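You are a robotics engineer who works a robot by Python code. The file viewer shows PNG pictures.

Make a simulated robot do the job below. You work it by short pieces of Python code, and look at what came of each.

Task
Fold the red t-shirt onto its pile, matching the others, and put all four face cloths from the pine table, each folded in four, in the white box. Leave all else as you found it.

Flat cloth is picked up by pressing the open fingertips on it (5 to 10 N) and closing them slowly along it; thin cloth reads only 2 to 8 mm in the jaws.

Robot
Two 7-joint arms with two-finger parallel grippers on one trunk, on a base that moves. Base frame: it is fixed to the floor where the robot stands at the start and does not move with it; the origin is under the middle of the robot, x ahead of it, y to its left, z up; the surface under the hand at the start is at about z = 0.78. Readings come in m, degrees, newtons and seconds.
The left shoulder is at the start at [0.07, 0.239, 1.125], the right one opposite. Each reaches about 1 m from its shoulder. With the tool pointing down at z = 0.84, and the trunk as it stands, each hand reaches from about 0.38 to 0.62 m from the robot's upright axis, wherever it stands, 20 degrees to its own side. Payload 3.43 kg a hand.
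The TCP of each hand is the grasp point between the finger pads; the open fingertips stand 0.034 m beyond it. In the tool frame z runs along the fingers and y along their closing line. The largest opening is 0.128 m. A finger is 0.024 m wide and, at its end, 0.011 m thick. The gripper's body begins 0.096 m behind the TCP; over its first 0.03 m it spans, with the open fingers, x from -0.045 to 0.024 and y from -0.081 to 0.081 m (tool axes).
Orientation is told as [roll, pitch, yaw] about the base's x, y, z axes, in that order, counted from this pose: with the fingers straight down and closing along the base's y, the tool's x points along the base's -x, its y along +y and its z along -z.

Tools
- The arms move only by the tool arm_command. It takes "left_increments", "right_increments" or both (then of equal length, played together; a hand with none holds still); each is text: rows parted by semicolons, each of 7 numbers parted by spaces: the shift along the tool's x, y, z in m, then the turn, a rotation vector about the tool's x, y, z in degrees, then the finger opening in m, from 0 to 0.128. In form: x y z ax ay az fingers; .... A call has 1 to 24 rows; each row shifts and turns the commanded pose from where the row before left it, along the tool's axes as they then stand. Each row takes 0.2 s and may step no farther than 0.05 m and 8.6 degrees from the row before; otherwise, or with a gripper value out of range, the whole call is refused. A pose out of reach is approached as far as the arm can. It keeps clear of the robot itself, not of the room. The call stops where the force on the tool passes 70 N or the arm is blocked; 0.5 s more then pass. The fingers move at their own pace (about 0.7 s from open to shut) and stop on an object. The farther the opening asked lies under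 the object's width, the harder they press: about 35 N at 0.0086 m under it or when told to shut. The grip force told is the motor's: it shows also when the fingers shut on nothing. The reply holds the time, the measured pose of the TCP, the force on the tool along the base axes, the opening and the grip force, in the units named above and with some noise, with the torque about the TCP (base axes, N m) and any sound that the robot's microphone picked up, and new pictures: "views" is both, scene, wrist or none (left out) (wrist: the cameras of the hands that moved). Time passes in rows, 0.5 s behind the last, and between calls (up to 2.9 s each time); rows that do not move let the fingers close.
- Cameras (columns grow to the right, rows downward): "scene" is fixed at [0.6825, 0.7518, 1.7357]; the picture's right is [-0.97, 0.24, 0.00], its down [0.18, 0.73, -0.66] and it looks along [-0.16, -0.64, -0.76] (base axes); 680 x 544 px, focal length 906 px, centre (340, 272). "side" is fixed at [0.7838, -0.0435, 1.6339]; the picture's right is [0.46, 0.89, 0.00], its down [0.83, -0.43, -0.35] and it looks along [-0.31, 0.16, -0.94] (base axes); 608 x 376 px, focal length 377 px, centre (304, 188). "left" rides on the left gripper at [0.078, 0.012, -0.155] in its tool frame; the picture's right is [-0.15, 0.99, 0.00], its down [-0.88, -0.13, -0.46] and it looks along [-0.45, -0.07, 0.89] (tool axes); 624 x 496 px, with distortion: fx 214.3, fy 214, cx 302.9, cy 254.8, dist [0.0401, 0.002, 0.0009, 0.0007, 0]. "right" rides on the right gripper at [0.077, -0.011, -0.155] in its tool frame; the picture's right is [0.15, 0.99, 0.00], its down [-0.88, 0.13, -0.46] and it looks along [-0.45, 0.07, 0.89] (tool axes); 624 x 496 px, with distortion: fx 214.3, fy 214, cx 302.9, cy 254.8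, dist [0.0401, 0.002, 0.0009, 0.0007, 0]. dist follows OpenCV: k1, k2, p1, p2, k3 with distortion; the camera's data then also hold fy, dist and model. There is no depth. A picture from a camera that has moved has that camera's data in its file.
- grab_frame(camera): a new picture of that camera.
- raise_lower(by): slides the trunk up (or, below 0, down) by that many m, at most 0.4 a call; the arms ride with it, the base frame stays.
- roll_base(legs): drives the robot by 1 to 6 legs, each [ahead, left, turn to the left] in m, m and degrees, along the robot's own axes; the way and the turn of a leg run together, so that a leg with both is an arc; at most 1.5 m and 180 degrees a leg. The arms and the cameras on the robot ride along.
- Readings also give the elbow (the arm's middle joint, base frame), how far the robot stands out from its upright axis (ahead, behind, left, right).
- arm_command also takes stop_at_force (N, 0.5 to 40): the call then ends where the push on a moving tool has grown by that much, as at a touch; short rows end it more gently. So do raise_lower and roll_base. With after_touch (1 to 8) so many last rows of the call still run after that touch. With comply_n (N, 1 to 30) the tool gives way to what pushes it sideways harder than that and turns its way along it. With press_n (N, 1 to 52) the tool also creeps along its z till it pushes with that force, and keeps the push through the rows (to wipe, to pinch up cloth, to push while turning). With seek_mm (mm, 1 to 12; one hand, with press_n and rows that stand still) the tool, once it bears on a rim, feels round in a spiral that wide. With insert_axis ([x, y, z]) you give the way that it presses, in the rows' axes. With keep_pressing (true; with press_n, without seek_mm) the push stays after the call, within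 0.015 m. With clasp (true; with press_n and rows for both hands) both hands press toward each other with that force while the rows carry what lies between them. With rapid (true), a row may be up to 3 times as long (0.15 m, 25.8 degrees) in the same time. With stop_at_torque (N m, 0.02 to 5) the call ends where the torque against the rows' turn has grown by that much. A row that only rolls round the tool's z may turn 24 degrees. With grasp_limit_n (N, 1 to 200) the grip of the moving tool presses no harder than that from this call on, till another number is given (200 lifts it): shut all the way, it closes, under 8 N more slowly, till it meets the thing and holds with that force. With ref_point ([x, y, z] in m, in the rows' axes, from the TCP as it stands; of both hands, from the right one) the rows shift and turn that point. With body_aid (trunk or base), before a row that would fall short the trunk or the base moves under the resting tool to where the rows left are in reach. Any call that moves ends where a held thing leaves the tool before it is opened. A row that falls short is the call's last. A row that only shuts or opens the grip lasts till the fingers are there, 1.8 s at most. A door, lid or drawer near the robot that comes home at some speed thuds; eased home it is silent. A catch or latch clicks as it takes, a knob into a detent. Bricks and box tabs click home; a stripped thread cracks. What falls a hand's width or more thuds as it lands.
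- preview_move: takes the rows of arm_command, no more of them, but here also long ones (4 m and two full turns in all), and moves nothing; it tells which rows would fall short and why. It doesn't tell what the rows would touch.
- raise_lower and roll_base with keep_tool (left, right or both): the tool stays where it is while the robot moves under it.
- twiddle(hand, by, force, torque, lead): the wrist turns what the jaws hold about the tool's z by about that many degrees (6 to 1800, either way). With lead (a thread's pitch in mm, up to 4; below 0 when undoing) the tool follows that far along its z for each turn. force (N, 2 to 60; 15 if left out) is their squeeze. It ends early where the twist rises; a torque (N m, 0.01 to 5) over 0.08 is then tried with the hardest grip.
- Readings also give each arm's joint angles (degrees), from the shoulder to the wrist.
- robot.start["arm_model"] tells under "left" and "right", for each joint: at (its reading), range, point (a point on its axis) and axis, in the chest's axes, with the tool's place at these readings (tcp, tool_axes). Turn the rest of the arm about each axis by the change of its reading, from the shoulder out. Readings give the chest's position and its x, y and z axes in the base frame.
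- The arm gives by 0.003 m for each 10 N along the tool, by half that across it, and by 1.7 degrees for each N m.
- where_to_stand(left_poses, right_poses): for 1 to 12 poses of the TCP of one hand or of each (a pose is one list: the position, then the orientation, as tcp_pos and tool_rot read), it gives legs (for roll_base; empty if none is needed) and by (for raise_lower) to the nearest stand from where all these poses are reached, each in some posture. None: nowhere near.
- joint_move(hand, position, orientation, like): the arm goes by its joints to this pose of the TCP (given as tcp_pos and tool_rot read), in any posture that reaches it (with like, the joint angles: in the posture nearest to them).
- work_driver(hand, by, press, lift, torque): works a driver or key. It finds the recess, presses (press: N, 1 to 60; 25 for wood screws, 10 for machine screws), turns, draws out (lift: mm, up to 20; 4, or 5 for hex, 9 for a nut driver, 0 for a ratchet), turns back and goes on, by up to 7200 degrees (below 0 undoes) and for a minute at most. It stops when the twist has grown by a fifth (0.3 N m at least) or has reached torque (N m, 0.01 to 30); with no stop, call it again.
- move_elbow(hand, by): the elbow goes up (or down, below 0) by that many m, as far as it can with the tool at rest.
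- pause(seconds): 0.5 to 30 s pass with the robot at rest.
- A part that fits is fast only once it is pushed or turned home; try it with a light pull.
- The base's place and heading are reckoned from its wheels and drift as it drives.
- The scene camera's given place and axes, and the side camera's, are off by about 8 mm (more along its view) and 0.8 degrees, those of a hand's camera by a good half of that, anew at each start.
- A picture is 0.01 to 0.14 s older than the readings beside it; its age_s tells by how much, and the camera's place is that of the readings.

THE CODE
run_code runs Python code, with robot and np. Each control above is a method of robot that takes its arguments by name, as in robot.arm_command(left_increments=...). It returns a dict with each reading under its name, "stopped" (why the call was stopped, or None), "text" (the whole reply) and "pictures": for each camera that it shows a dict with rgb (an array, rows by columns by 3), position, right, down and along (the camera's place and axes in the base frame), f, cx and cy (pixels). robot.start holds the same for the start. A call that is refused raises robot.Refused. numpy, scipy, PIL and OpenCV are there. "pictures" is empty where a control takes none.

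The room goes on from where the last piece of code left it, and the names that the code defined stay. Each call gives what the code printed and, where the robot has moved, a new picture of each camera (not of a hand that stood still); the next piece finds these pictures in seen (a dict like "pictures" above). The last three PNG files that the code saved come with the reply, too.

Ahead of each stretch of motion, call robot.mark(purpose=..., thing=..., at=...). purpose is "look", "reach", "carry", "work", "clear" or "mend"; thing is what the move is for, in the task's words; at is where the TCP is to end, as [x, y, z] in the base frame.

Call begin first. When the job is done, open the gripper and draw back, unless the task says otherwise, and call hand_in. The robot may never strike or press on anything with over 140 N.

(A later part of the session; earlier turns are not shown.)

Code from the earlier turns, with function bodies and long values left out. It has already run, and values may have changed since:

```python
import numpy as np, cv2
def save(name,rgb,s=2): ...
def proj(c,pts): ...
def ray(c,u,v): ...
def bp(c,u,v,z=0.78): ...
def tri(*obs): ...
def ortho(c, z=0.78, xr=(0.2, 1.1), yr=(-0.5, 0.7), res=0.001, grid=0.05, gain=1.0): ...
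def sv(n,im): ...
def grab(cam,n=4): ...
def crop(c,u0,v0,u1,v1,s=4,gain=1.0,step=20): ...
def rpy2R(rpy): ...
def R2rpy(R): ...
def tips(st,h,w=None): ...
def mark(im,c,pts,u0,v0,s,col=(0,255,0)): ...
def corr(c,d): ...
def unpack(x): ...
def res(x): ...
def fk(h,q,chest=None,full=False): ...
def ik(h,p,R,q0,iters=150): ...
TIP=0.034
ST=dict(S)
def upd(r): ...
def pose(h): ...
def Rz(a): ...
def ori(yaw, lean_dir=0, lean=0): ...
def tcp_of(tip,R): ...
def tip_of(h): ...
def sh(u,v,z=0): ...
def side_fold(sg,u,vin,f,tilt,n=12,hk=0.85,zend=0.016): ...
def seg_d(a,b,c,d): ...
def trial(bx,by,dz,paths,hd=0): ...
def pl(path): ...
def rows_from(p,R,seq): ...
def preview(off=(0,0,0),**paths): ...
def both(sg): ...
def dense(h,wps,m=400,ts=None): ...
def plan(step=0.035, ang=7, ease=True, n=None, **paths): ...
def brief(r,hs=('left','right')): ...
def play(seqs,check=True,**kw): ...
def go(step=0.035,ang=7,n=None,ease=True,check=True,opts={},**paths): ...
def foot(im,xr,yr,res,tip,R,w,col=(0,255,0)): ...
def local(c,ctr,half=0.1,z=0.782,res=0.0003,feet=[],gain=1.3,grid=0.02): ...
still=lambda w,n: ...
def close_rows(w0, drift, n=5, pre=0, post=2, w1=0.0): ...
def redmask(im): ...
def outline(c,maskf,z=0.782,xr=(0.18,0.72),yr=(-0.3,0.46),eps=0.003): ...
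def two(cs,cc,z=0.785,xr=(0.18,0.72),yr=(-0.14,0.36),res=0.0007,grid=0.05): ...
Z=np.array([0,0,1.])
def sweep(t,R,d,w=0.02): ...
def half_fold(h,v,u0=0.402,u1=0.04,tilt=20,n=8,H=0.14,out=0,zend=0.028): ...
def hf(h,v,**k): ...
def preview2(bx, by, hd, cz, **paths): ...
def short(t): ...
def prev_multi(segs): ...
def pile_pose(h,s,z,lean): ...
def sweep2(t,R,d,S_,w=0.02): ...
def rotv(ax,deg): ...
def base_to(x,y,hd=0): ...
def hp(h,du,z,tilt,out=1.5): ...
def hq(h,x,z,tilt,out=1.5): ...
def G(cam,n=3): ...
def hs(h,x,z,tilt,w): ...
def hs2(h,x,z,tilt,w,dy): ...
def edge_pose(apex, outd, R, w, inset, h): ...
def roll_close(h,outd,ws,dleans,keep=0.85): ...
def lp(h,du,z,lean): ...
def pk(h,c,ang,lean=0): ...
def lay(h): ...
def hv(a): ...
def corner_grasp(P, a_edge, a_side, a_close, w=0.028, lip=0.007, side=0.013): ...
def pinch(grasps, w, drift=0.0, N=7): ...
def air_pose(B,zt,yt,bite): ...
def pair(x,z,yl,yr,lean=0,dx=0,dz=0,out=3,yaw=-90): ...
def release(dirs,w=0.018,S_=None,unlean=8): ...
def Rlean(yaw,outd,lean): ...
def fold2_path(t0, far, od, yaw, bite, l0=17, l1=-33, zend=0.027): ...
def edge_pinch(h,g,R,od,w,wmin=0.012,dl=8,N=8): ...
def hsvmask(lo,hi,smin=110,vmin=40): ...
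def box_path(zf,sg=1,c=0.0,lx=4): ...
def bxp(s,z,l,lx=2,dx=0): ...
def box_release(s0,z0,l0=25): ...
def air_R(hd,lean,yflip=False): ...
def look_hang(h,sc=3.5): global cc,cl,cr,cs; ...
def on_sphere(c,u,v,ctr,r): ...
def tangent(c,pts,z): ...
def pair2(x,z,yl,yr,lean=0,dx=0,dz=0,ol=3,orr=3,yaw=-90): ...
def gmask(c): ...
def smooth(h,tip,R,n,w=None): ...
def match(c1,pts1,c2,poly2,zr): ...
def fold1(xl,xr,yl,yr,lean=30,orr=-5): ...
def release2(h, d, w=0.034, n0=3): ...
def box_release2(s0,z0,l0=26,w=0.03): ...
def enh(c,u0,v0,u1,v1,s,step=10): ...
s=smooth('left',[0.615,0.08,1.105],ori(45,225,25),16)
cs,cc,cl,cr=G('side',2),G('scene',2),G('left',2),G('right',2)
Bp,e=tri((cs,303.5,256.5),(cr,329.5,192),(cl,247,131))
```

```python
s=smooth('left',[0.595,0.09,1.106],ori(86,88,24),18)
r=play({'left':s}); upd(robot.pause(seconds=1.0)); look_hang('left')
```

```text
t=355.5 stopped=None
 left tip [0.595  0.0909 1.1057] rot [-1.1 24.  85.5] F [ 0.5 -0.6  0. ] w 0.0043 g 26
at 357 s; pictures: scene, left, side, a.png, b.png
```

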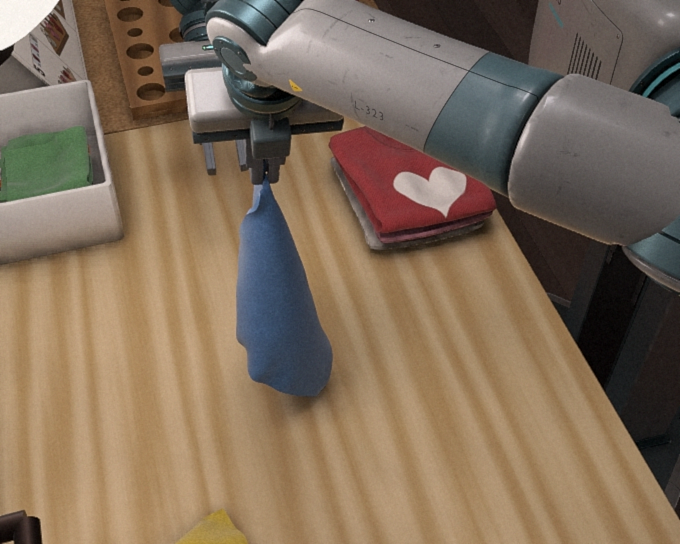

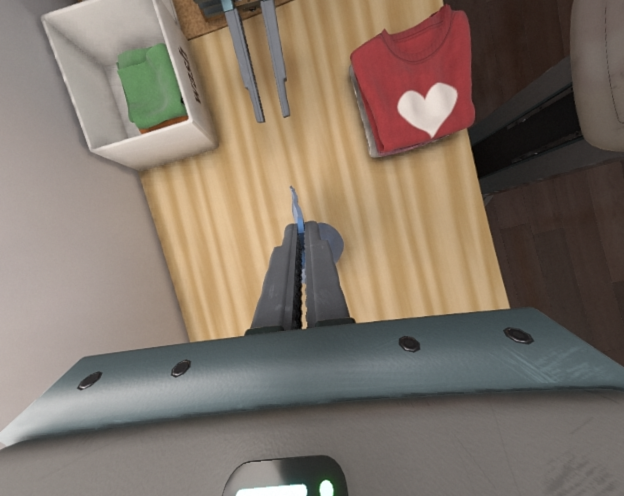

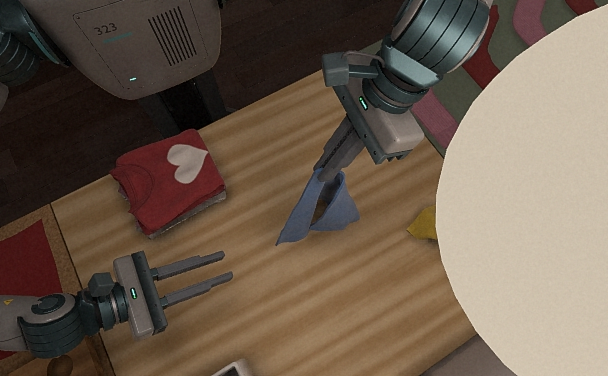

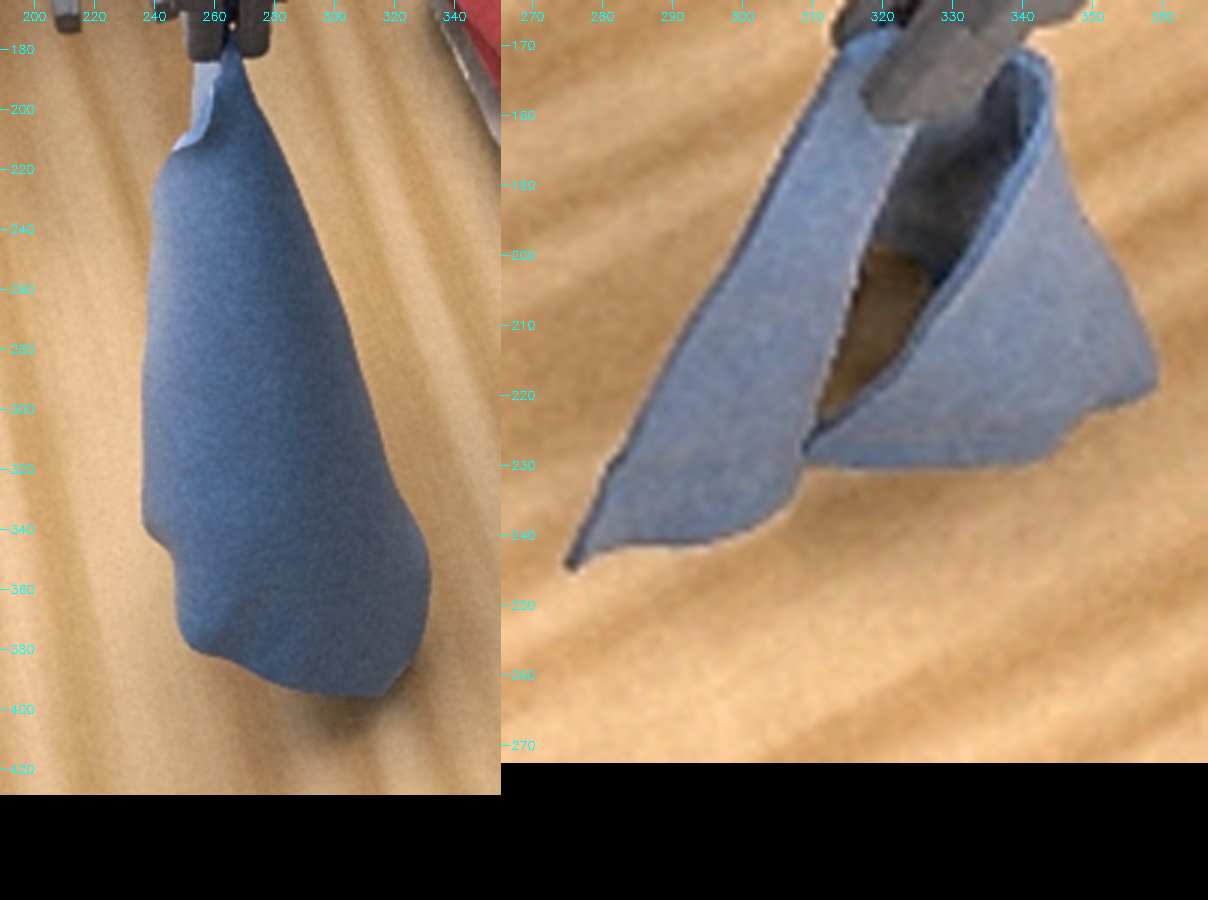

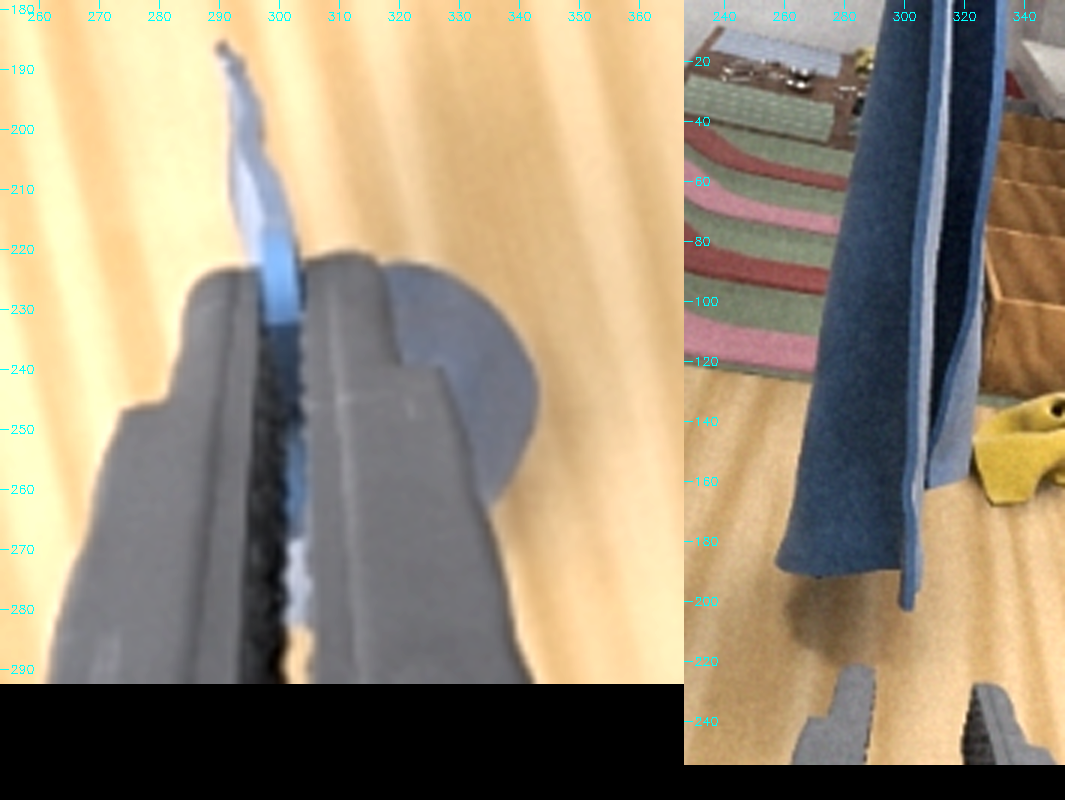

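```python
Bp,e=tri((cs,275.5,244.5),(cr,301,202.5),(cl,290.5,186)); print('B',Bp,e)
print('D',tri((cs,309,228.5),(cr,308,162)))
print('upper'); match(cs,[(279,236),(283,228),(289,215),(296,204)],cl,[(290.5,186),(294,191),(296,196),(297,202),(300,208),(302,215)],(0.86,1.1))
A=tip_of('left'); L=np.linalg.norm(Bp-A); s_=0; prev=Bp
for u,v in [(281,242),(287,241.5),(294,241.5),(301,239.5),(307,235)]:
    p=prev
    for _ in range(5): p=on_sphere(cs,u,v,A,np.hypot(L,s_+np.linalg.norm(p-prev)-0.015))
    s_+=np.linalg.norm(p-prev); prev=p; print('lower',(u,v),p,round(s_,3),proj(cr,p),proj(cl,p))
tr=[]
for i in range(8):
    c=G('side',1); h=cv2.cvtColor(c['rgb'],cv2.COLOR_RGB2HSV); m=((h[...,0]>95)&(h[...,0]<135)&(h[...,1]>30))[225:260,255:300]; ys,xs=np.nonzero(m); j=np.argmin(xs-0.8*ys); tr.append((int(xs[j]+255),int(ys[j]+225)))
print(tr)
```

```text
B [ 0.6133 -0.0096  0.8935] [0.0015498901118137464, 0.000692220755381116, 0.0011106709366700473]
D (array([0.6198, 0.0605, 0.9145]), [0.0006145461033646936, 0.0006145461033647382])
upper
(279, 236) [0.6098 0.001  0.926 ] 0.04
(283, 228) [0.6056 0.0129 0.951 ] 0.05
(289, 215) [0.6011 0.0293 0.996 ] 0.06
(296, 204) [0.5983 0.0451 1.028 ] 0.05
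lower (281, 242) [0.6135 0.0012 0.8887] 0.012 [300.9883 200.7237] [291.5144 192.0284]
lower (287, 241.5) [0.6172 0.0126 0.8845] 0.025 [303.2628 198.3081] [291.1656 198.9872]
lower (294, 241.5) [0.6227 0.0255 0.8799] 0.039 [306.5211 195.8002] [290.1016 206.7876]
lower (301, 239.5) [0.6243 0.0406 0.8739] 0.056 [307.0701 192.9556] [291.3193 215.118 ]
lower (307, 235) [0.6201 0.0568 0.8667] 0.074 [304.0392 190.14  ] [295.5475 223.1177]
[(278, 241), (278, 241), (278, 242), (278, 241), (278, 242), (278, 240), (278, 241), (278, 241)]
at 357 s; pictures: none, as the robot has not moved
```

```python
Rg=air_R(85,70,True); gB=np.array([0.6145,0.018,0.897])
robot.mark(purpose='reach',thing='blue face cloth, second corner',at=list(tcp_of(gB,Rg)))
sq=plan(step=0.02,right=[(gB-Rg[:,2]*0.06,Rg,0.03),(gB,Rg,0.03)])['right']
sq+=[(sq[-1][0],Rg,w) for w in(0.015,0,0,0)]
r=play({'right':sq})
cs,cc,cl,cr=G('side',1),G('scene',1),G('left',1),G('right',1)
sv('a.png',np.hstack([crop(cs,240,190,340,290,7,1.8,10),crop(cr,260,170,360,270,7,1.5,10)]))
```

```text
t=360.0 stopped=None
 right tip [0.6152 0.0182 0.8969] rot [ -0.2  70.1 -95.3] F [ 5.9  7.2 -1.6] w 0.0032 g 35
at 360 s; pictures: scene, right, side, a.png
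```

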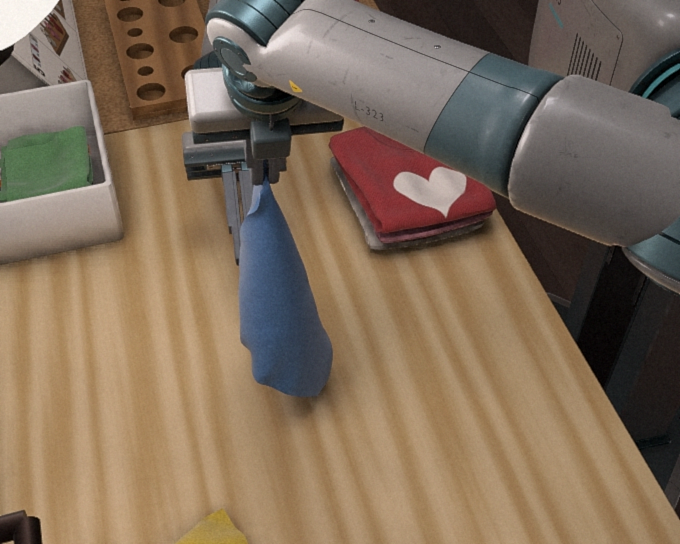

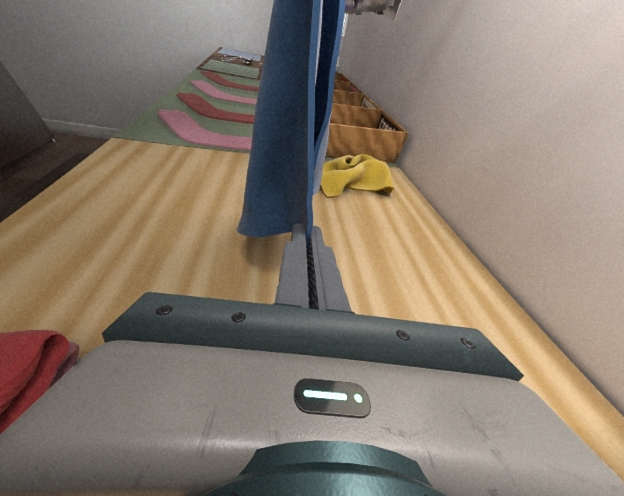

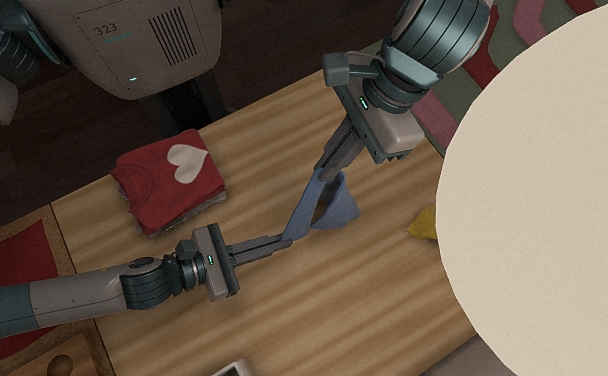

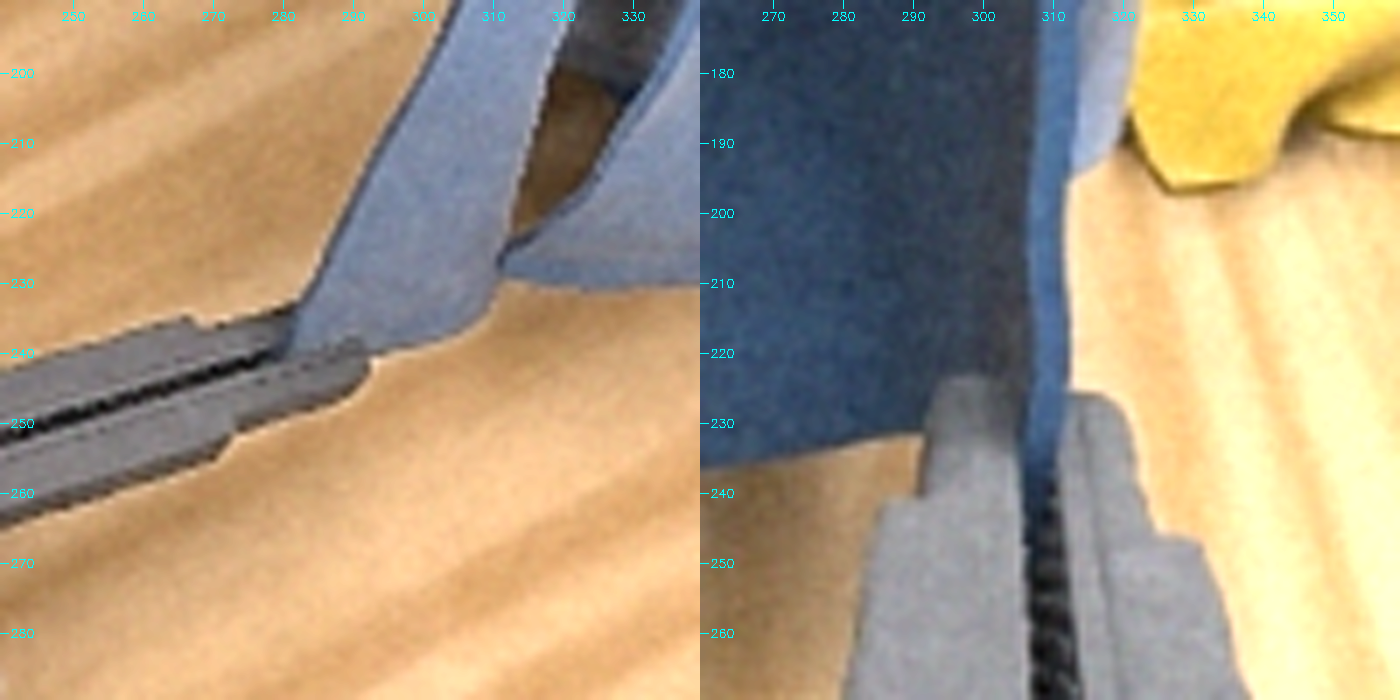

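```python
def pairS(x,z,yl,yr,lean=0,dx=0,dz=0,ol=42,orr=3):
    return (np.array([x,yl,z]),rotv([0,1,0],lean)@ori(90,90,ol),0),(np.array([x+dx,yr,z+dz]),rotv([0,1,0],lean)@ori(-90,-90,orr),0)
Lw=[];Rw=[]
for th,x,yl,zl,ll,lr in [(38,0.605,0.097,1.112,29,54),(58,0.63,0.102,1.105,35,34),(77,0.665,0.105,1.075,40,15)]:
    a=np.array([x,yl,zl]); d=0.214; ddx=0.02*(1-th/90); rr=np.sqrt(d*d-ddx*ddx)
    Lw.append((a,rotv([0,1,0],-8*(th-20)/70)@ori(89,90,ll),0)); Rw.append((a+np.array([ddx,-rr*np.sin(np.radians(th)),-rr*np.cos(np.radians(th))]),rotv([0,1,0],-8*(th-20)/70)@air_R(88,lr,True),0))
l,r_=pairS(0.69,1.048,0.105,-0.110,lean=-10,dz=-0.007); Lw.append(l); Rw.append(r_)
sq=plan(step=0.025,ang=6,left=Lw,right=Rw)
print(len(sq['left']),[round(float(np.linalg.norm((a[0]+TIP*a[1][:,2])-(b[0]+TIP*b[1][:,2]))),3) for a,b in zip(sq['left'],sq['right'])])
robot.mark(purpose='work',thing='blue face cloth, spread it by two corners',at=list(sq['right'][-1][0]))
r=play(sq)
cs,cc,cl,cr=G('side',1),G('scene',1),G('left',1),G('right',1)
sv('a.png',np.hstack([crop(cs,220,190,380,330,5,1.8,10),crop(cc,130,220,280,400,4,1.4,20)[:700]]))
```

```text
14 [0.22, 0.217, 0.215, 0.214, 0.213, 0.213, 0.214, 0.214, 0.214, 0.214, 0.214, 0.214, 0.215, 0.215]
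t=364.7 stopped=None
 left tip [0.6904 0.1042 1.048 ] rot [-13.1  41.2  81.4] F [ 0.1 -2.3  0.4] w 0.0043 g 26
 right tip [ 0.6896 -0.1106  1.0415] rot [ 10.    3.  -89.7] F [0.8 1.8 0.2] w 0.0032 g 35
at 365 s; pictures: scene, right, left, side, a.png
```

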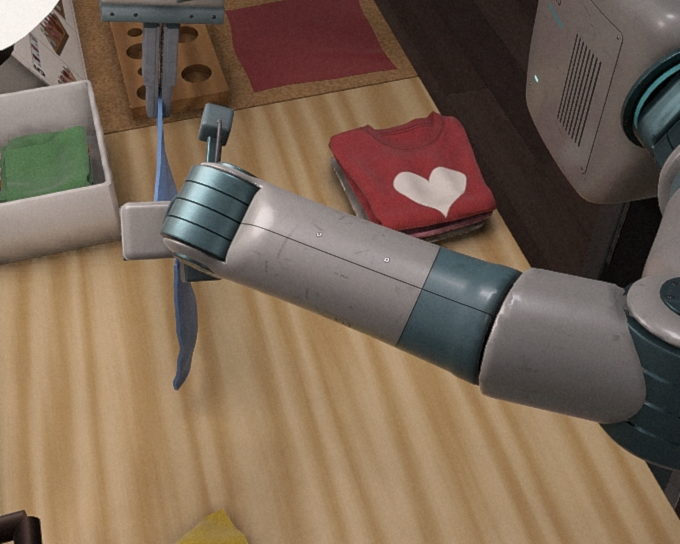

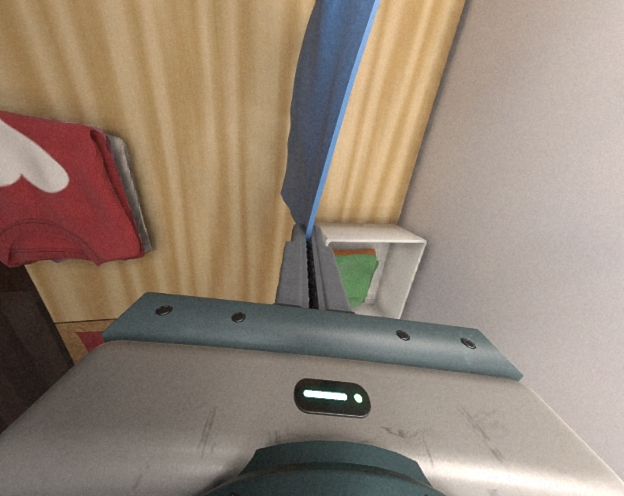

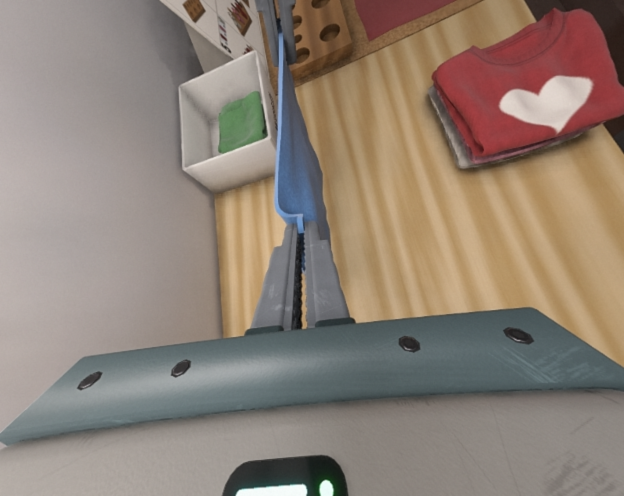

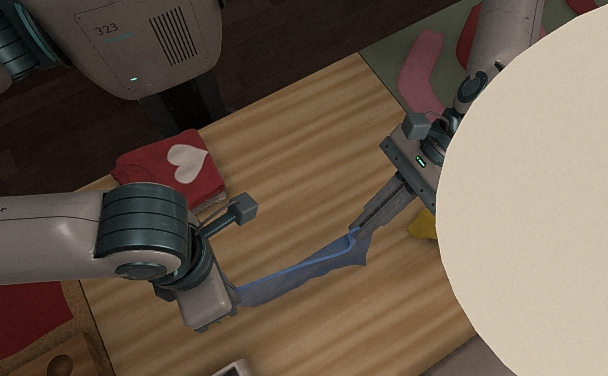

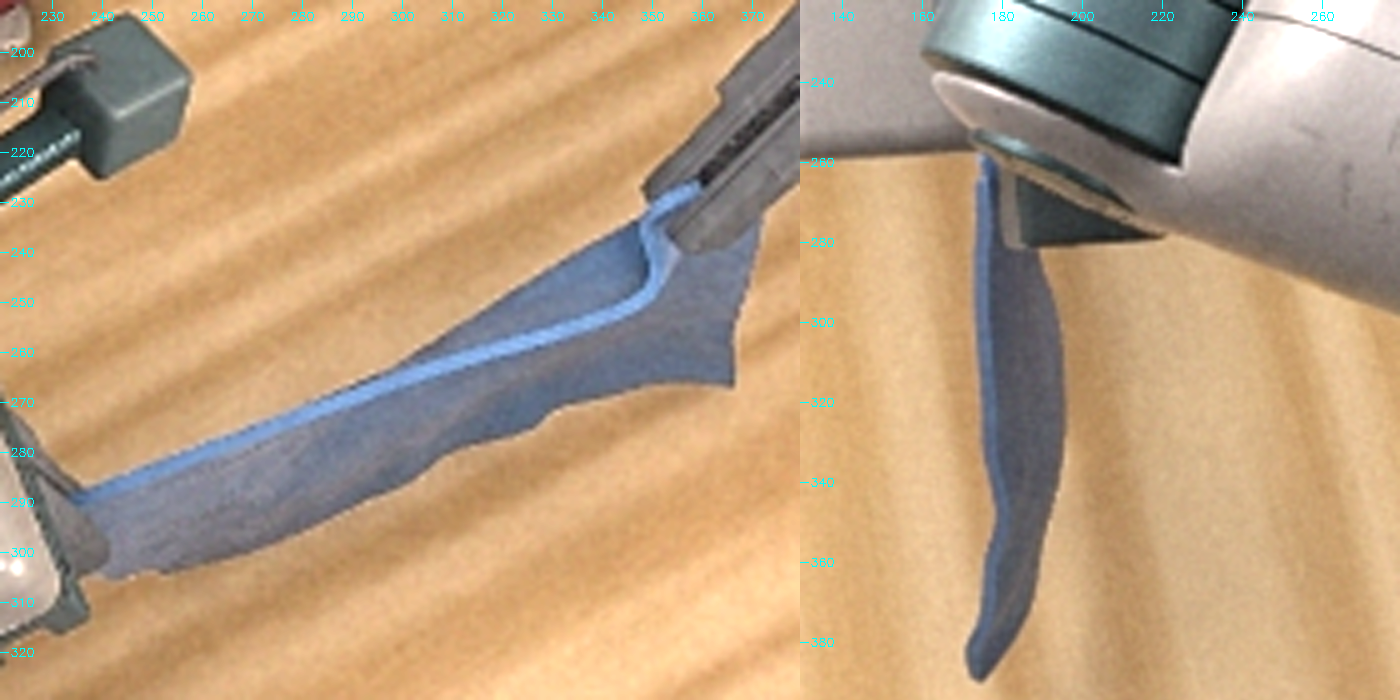

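```python
W=[pairS(x,z+0.006,0.1035,-0.1095,lean=ln,dz=-0.007) for x,z,ln in[(0.675,1.022,-10),(0.645,1.0,-9),(0.59,0.96,-7),(0.535,0.912,-4),(0.48,0.868,0)]]
robot.mark(purpose='work',thing='blue face cloth, lay and fold in half',at=list(tcp_of(W[-1][1][0],W[-1][1][1])))
r=go(step=0.025,left=[w[0] for w in W],right=[w[1] for w in W])
cs,cc,cl,cr=G('side',2),G('scene',2),G('left',2),G('right',2)
sv('a.png',two(cs,cc,0.784,(0.42,0.76),(-0.2,0.2),0.0005,0.02))
sv('b.png',np.hstack([crop(cs,270,140,370,240,7,1.8,10),crop(cl,240,160,340,260,7,1.4,10)]))
```

```text
t=368.2 stopped=None
 left tip [0.4792 0.1043 0.8743] rot [-0.1 42.2 90.1] F [ 0.6 -2.4  0.8] w 0.0043 g 26
 right tip [ 0.4797 -0.1109  0.8673] rot [  0.4   2.9 -90. ] F [0.5 1.9 0.2] w 0.0032 g 35
at 368 s; pictures: scene, right, left, side, a.png, b.png
```

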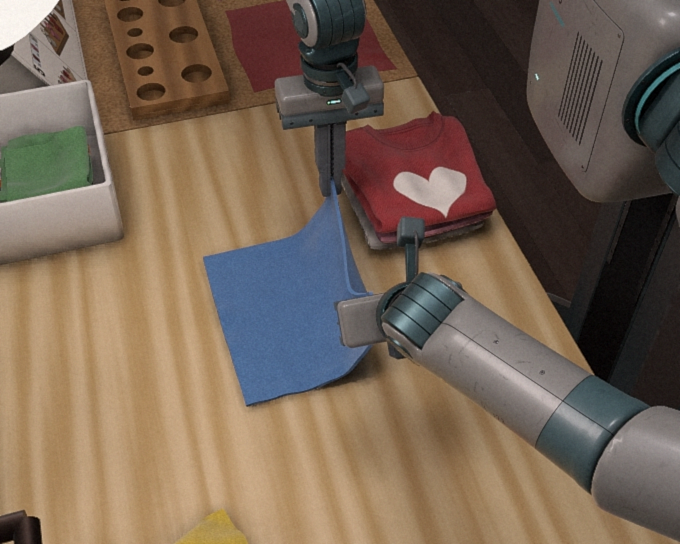

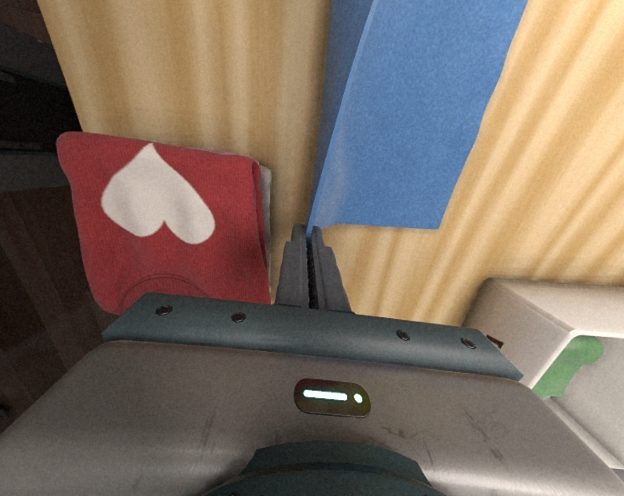

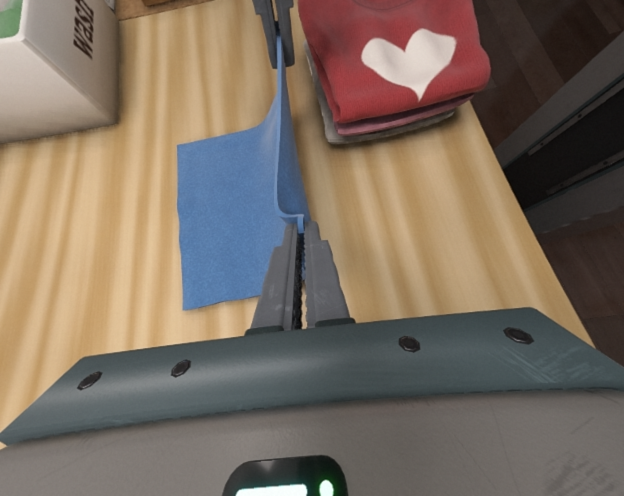

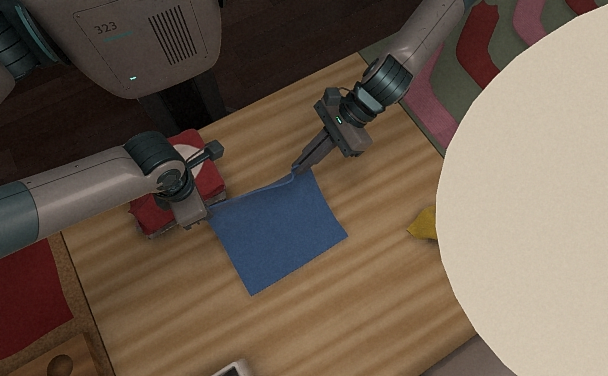

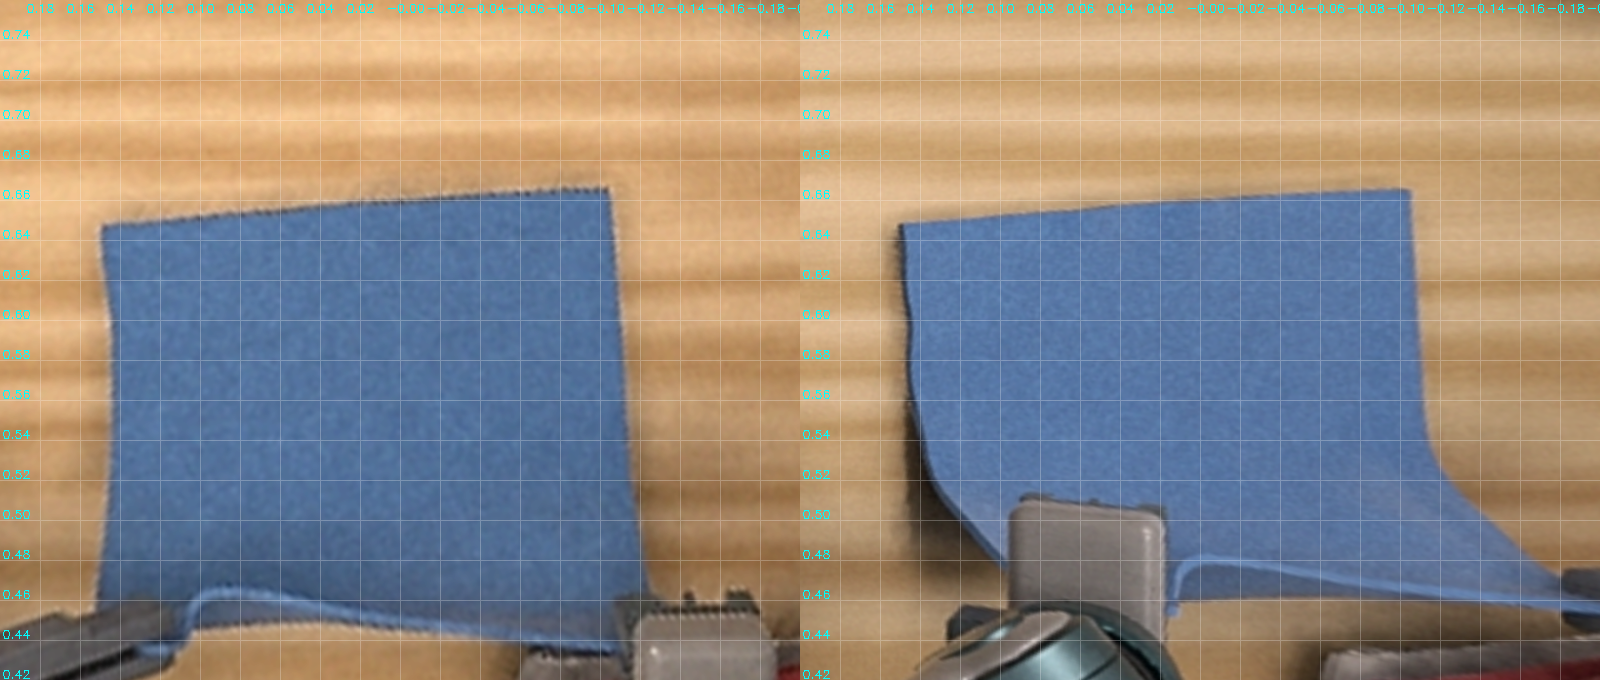

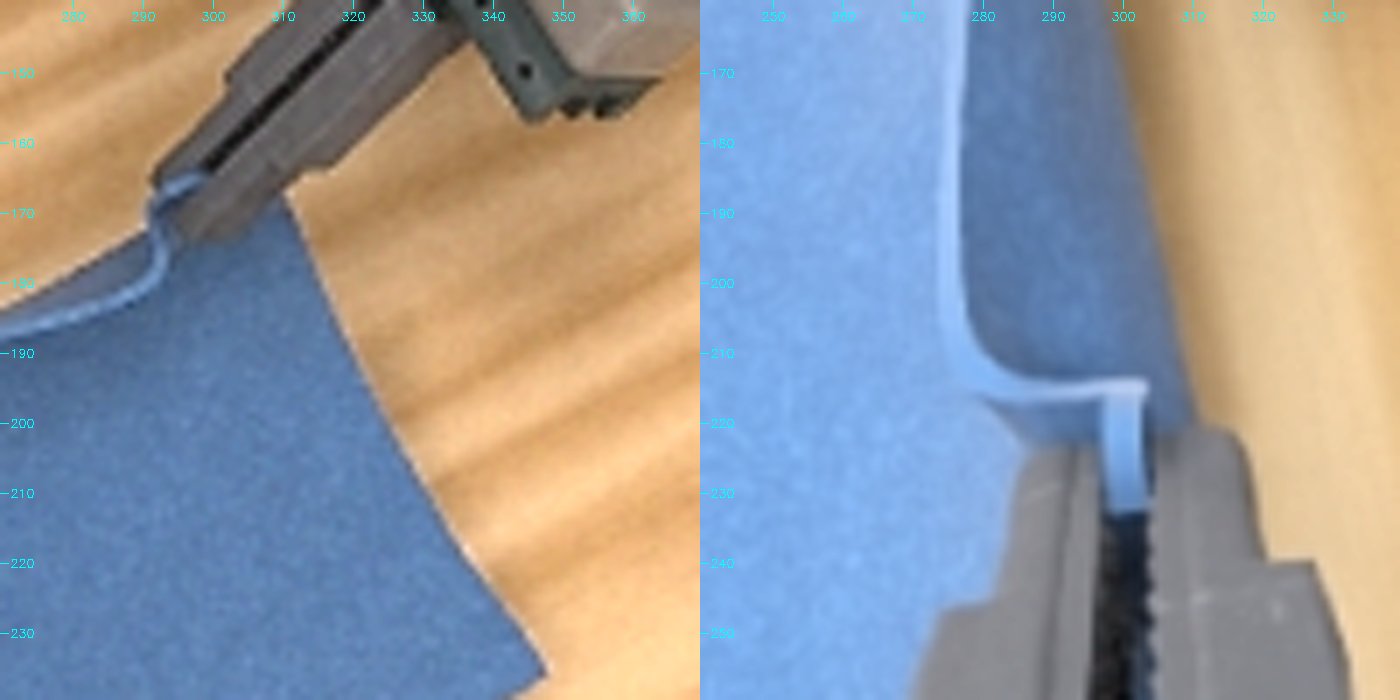

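```python
tl0,tr0=tip_of('left'),tip_of('right'); tl1=np.array([0.614,0.113,0.804]); tr1=np.array([0.633,-0.095,0.799]); Lw=[];Rw=[]
for f,z,ln in[(0.18,0.878,0.15),(0.47,0.873,0.42),(0.76,0.843,0.75),(1,0.799,1)]:
    g=min(1,1.4*f); Rq=Rz(4.4*g)@rotv([0,1,0],30*ln)
    a=tl0+(tl1-tl0)*np.array([f,g,0]); a[2]=z+0.005; b=tr0+(tr1-tr0)*np.array([f,g,0]); b[2]=z
    Lw.append((a,Rq@ori(90,90,42),0)); Rw.append((b,Rq@ori(-90,-90,3-6*ln),0))
r=go(step=0.022,left=Lw,right=Rw)
cs,cc,cl,cr=G('side',1),G('scene',1),G('left',2),G('right',2)
sv('a.png',two(cs,cc,0.79,(0.48,0.72),(-0.16,0.2),0.00045,0.02))
sv('b.png',np.hstack([crop(cl,220,130,380,290,5,1.4,10),crop(cr,230,110,390,270,5,1.4,10)]))
```

```text
t=371.0 stopped=None
 left tip [0.6141 0.113  0.8039] rot [ 37.6  35.2 118.6] F [ 0.7 -1.4  0.9] w 0.0042 g 26
 right tip [ 0.6329 -0.094   0.7982] rot [-30.   -2.7 -83.9] F [-0.2  0.5 -0.9] w 0.0031 g 35
at 371 s; pictures: scene, right, left, side, a.png, b.png
```

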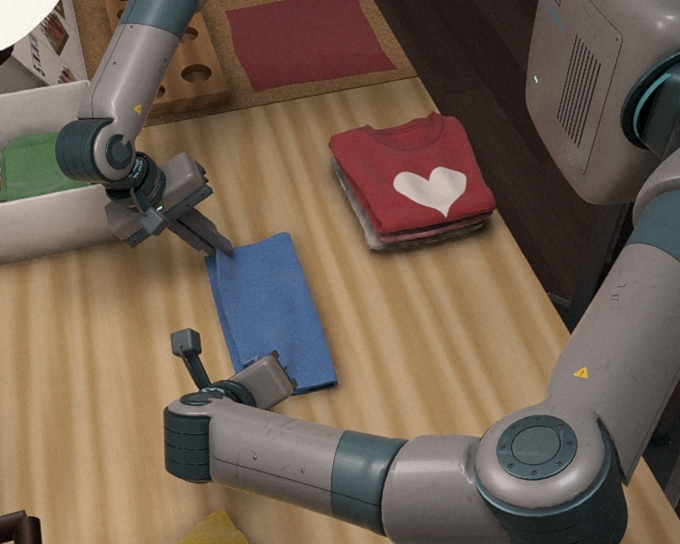

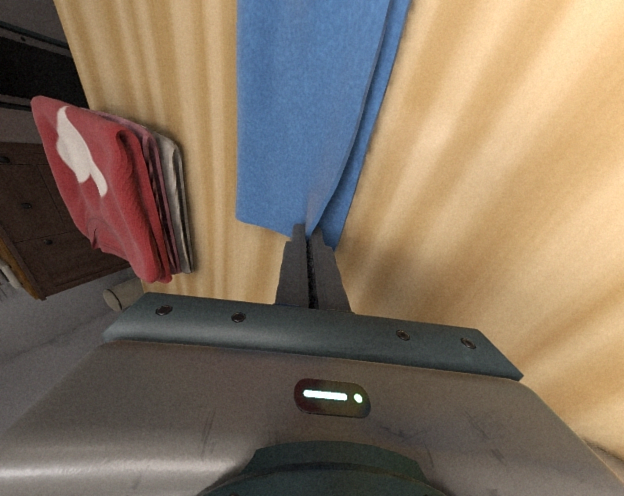

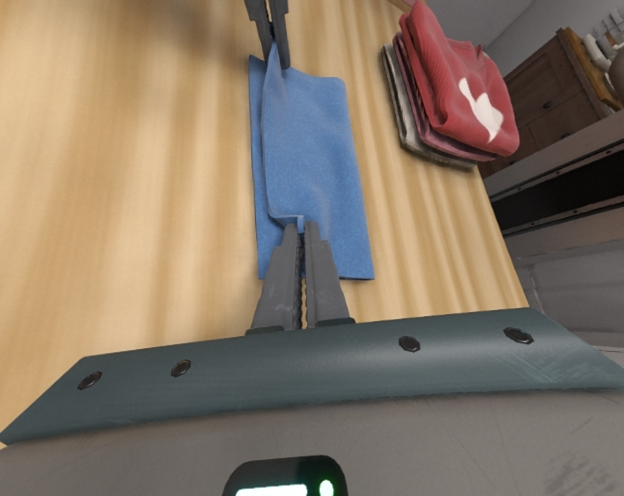

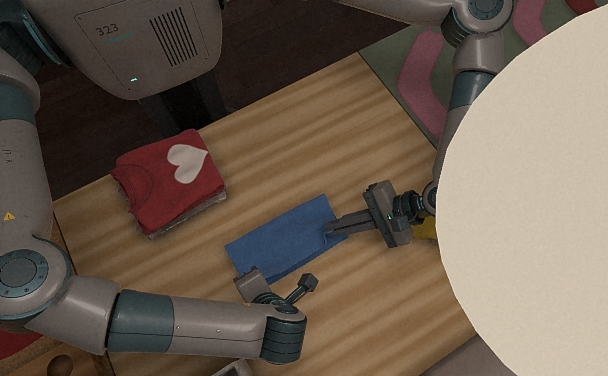

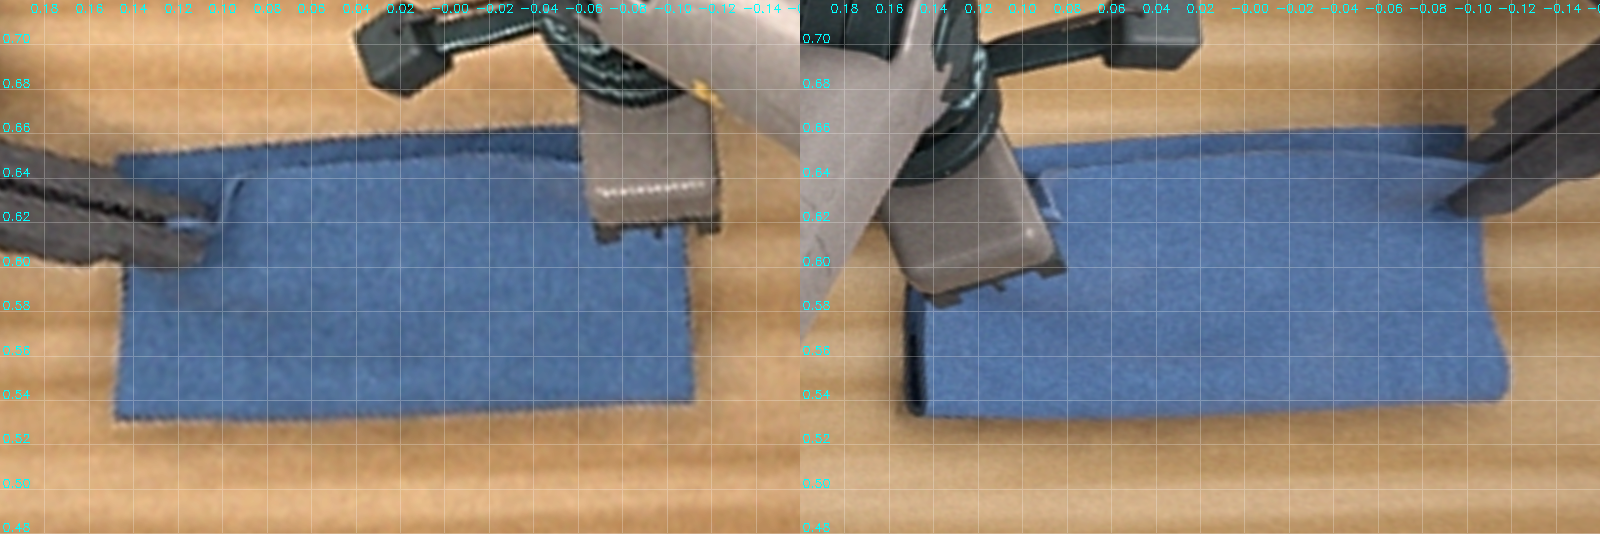

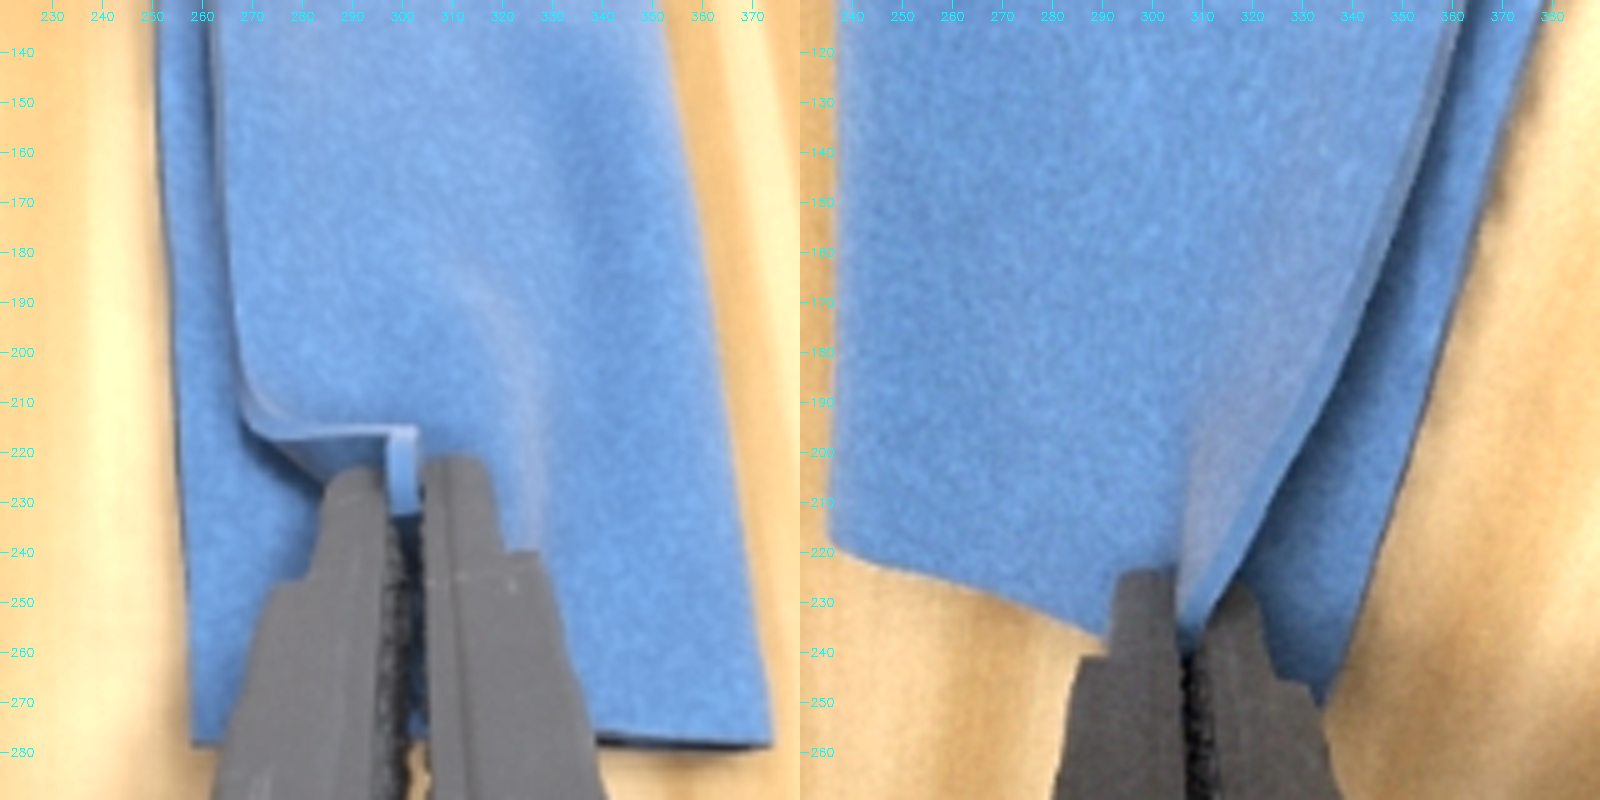

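```python
ya=4.0; ex=hv(ya); ey=hv(ya+90)
sr=release2('right',ex,w=0.026)
t=tip_of('left'); R=pose('left')[1]; up=R[:,1]*np.sign(R[2,1]); w0=0.004; w=0.034; sl=[]
for f in(0.35,0.7,1.0,1.0):
    ww=w0+(w-w0)*f; sl.append((tcp_of(t+up*(ww-w0)/2*0.8+Z*0.001*f,R),R,ww))
t1=t+up*(w-w0)/2*0.8+Z*0.001; d=hv(58)
for a,b,u in[(0.006,0.0,1),(0.018,0.0,4),(0.033,-0.001,8),(0.049,-0.001,12),(0.064,0.005,16),(0.075,0.02,20),(0.08,0.04,23)]:
    R2=rotv(ey,-u)@rotv(ex,u*0.4)@R; sl.append((tcp_of(t1+d*a+Z*b,R2),R2,w))
robot.mark(purpose='clear',thing='blue face cloth',at=list(sr[-1][0]))
r=play({'left':sl,'right':sr})
cs,cc,cl,cr=G('side',2),G('scene',2),G('left',2),G('right',2)
sv('a.png',two(cs,cc,0.79,(0.48,0.72),(-0.16,0.2),0.00045,0.02))
sv('b.png',crop(cl,240,90,440,290,4,1.4,10))
om=-ey; Wf=fold2_path(np.array([0.603,-0.08,0.785]),(0.589,0.147),om,ya-180,0.03,zend=0.025)
print(preview2(*ST['robot x, y, heading'],ST['chest position'][2],right=[(np.array([0.62,-0.1,0.85]),ori(-135),0),(np.array([0.603,-0.09,0.79]),Rlean(ya-180,om,10),0)]+Wf+[(np.array([0.585,0.15,0.81]),Rlean(ya-180,om,-24),0),(np.array([0.583,0.185,0.85]),Rlean(ya-180,om,-13),0)]))
```

```text
t=374.0 stopped=None
 left tip [0.6473 0.1801 0.8497] rot [  8.1  33.2 103.1] F [ 0.2 -0.2  0.1] w 0.0342 g 0
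 right tip [ 0.6949 -0.0898  0.8442] rot [-10.5  -3.  -85. ] F [ 0.2  0.  -0.2] w 0.0259 g 0
right hand would fall short: row 9, 10, 11 (row 9: joint 2 at its end (1 is at the shoulder); short by 0.033 m and 6.0 degrees; no clear posture reaches the last pose from here; it does with the base 0.071 m ahead and 0.071 to the left; it does with the tool turned by [15.0, 1.0, 0.0] degrees about the base axes; with body_aid the robot looks for a place from which the rows are in reach)
at 374 s; pictures: scene, right, left, side, a.png, b.png
```

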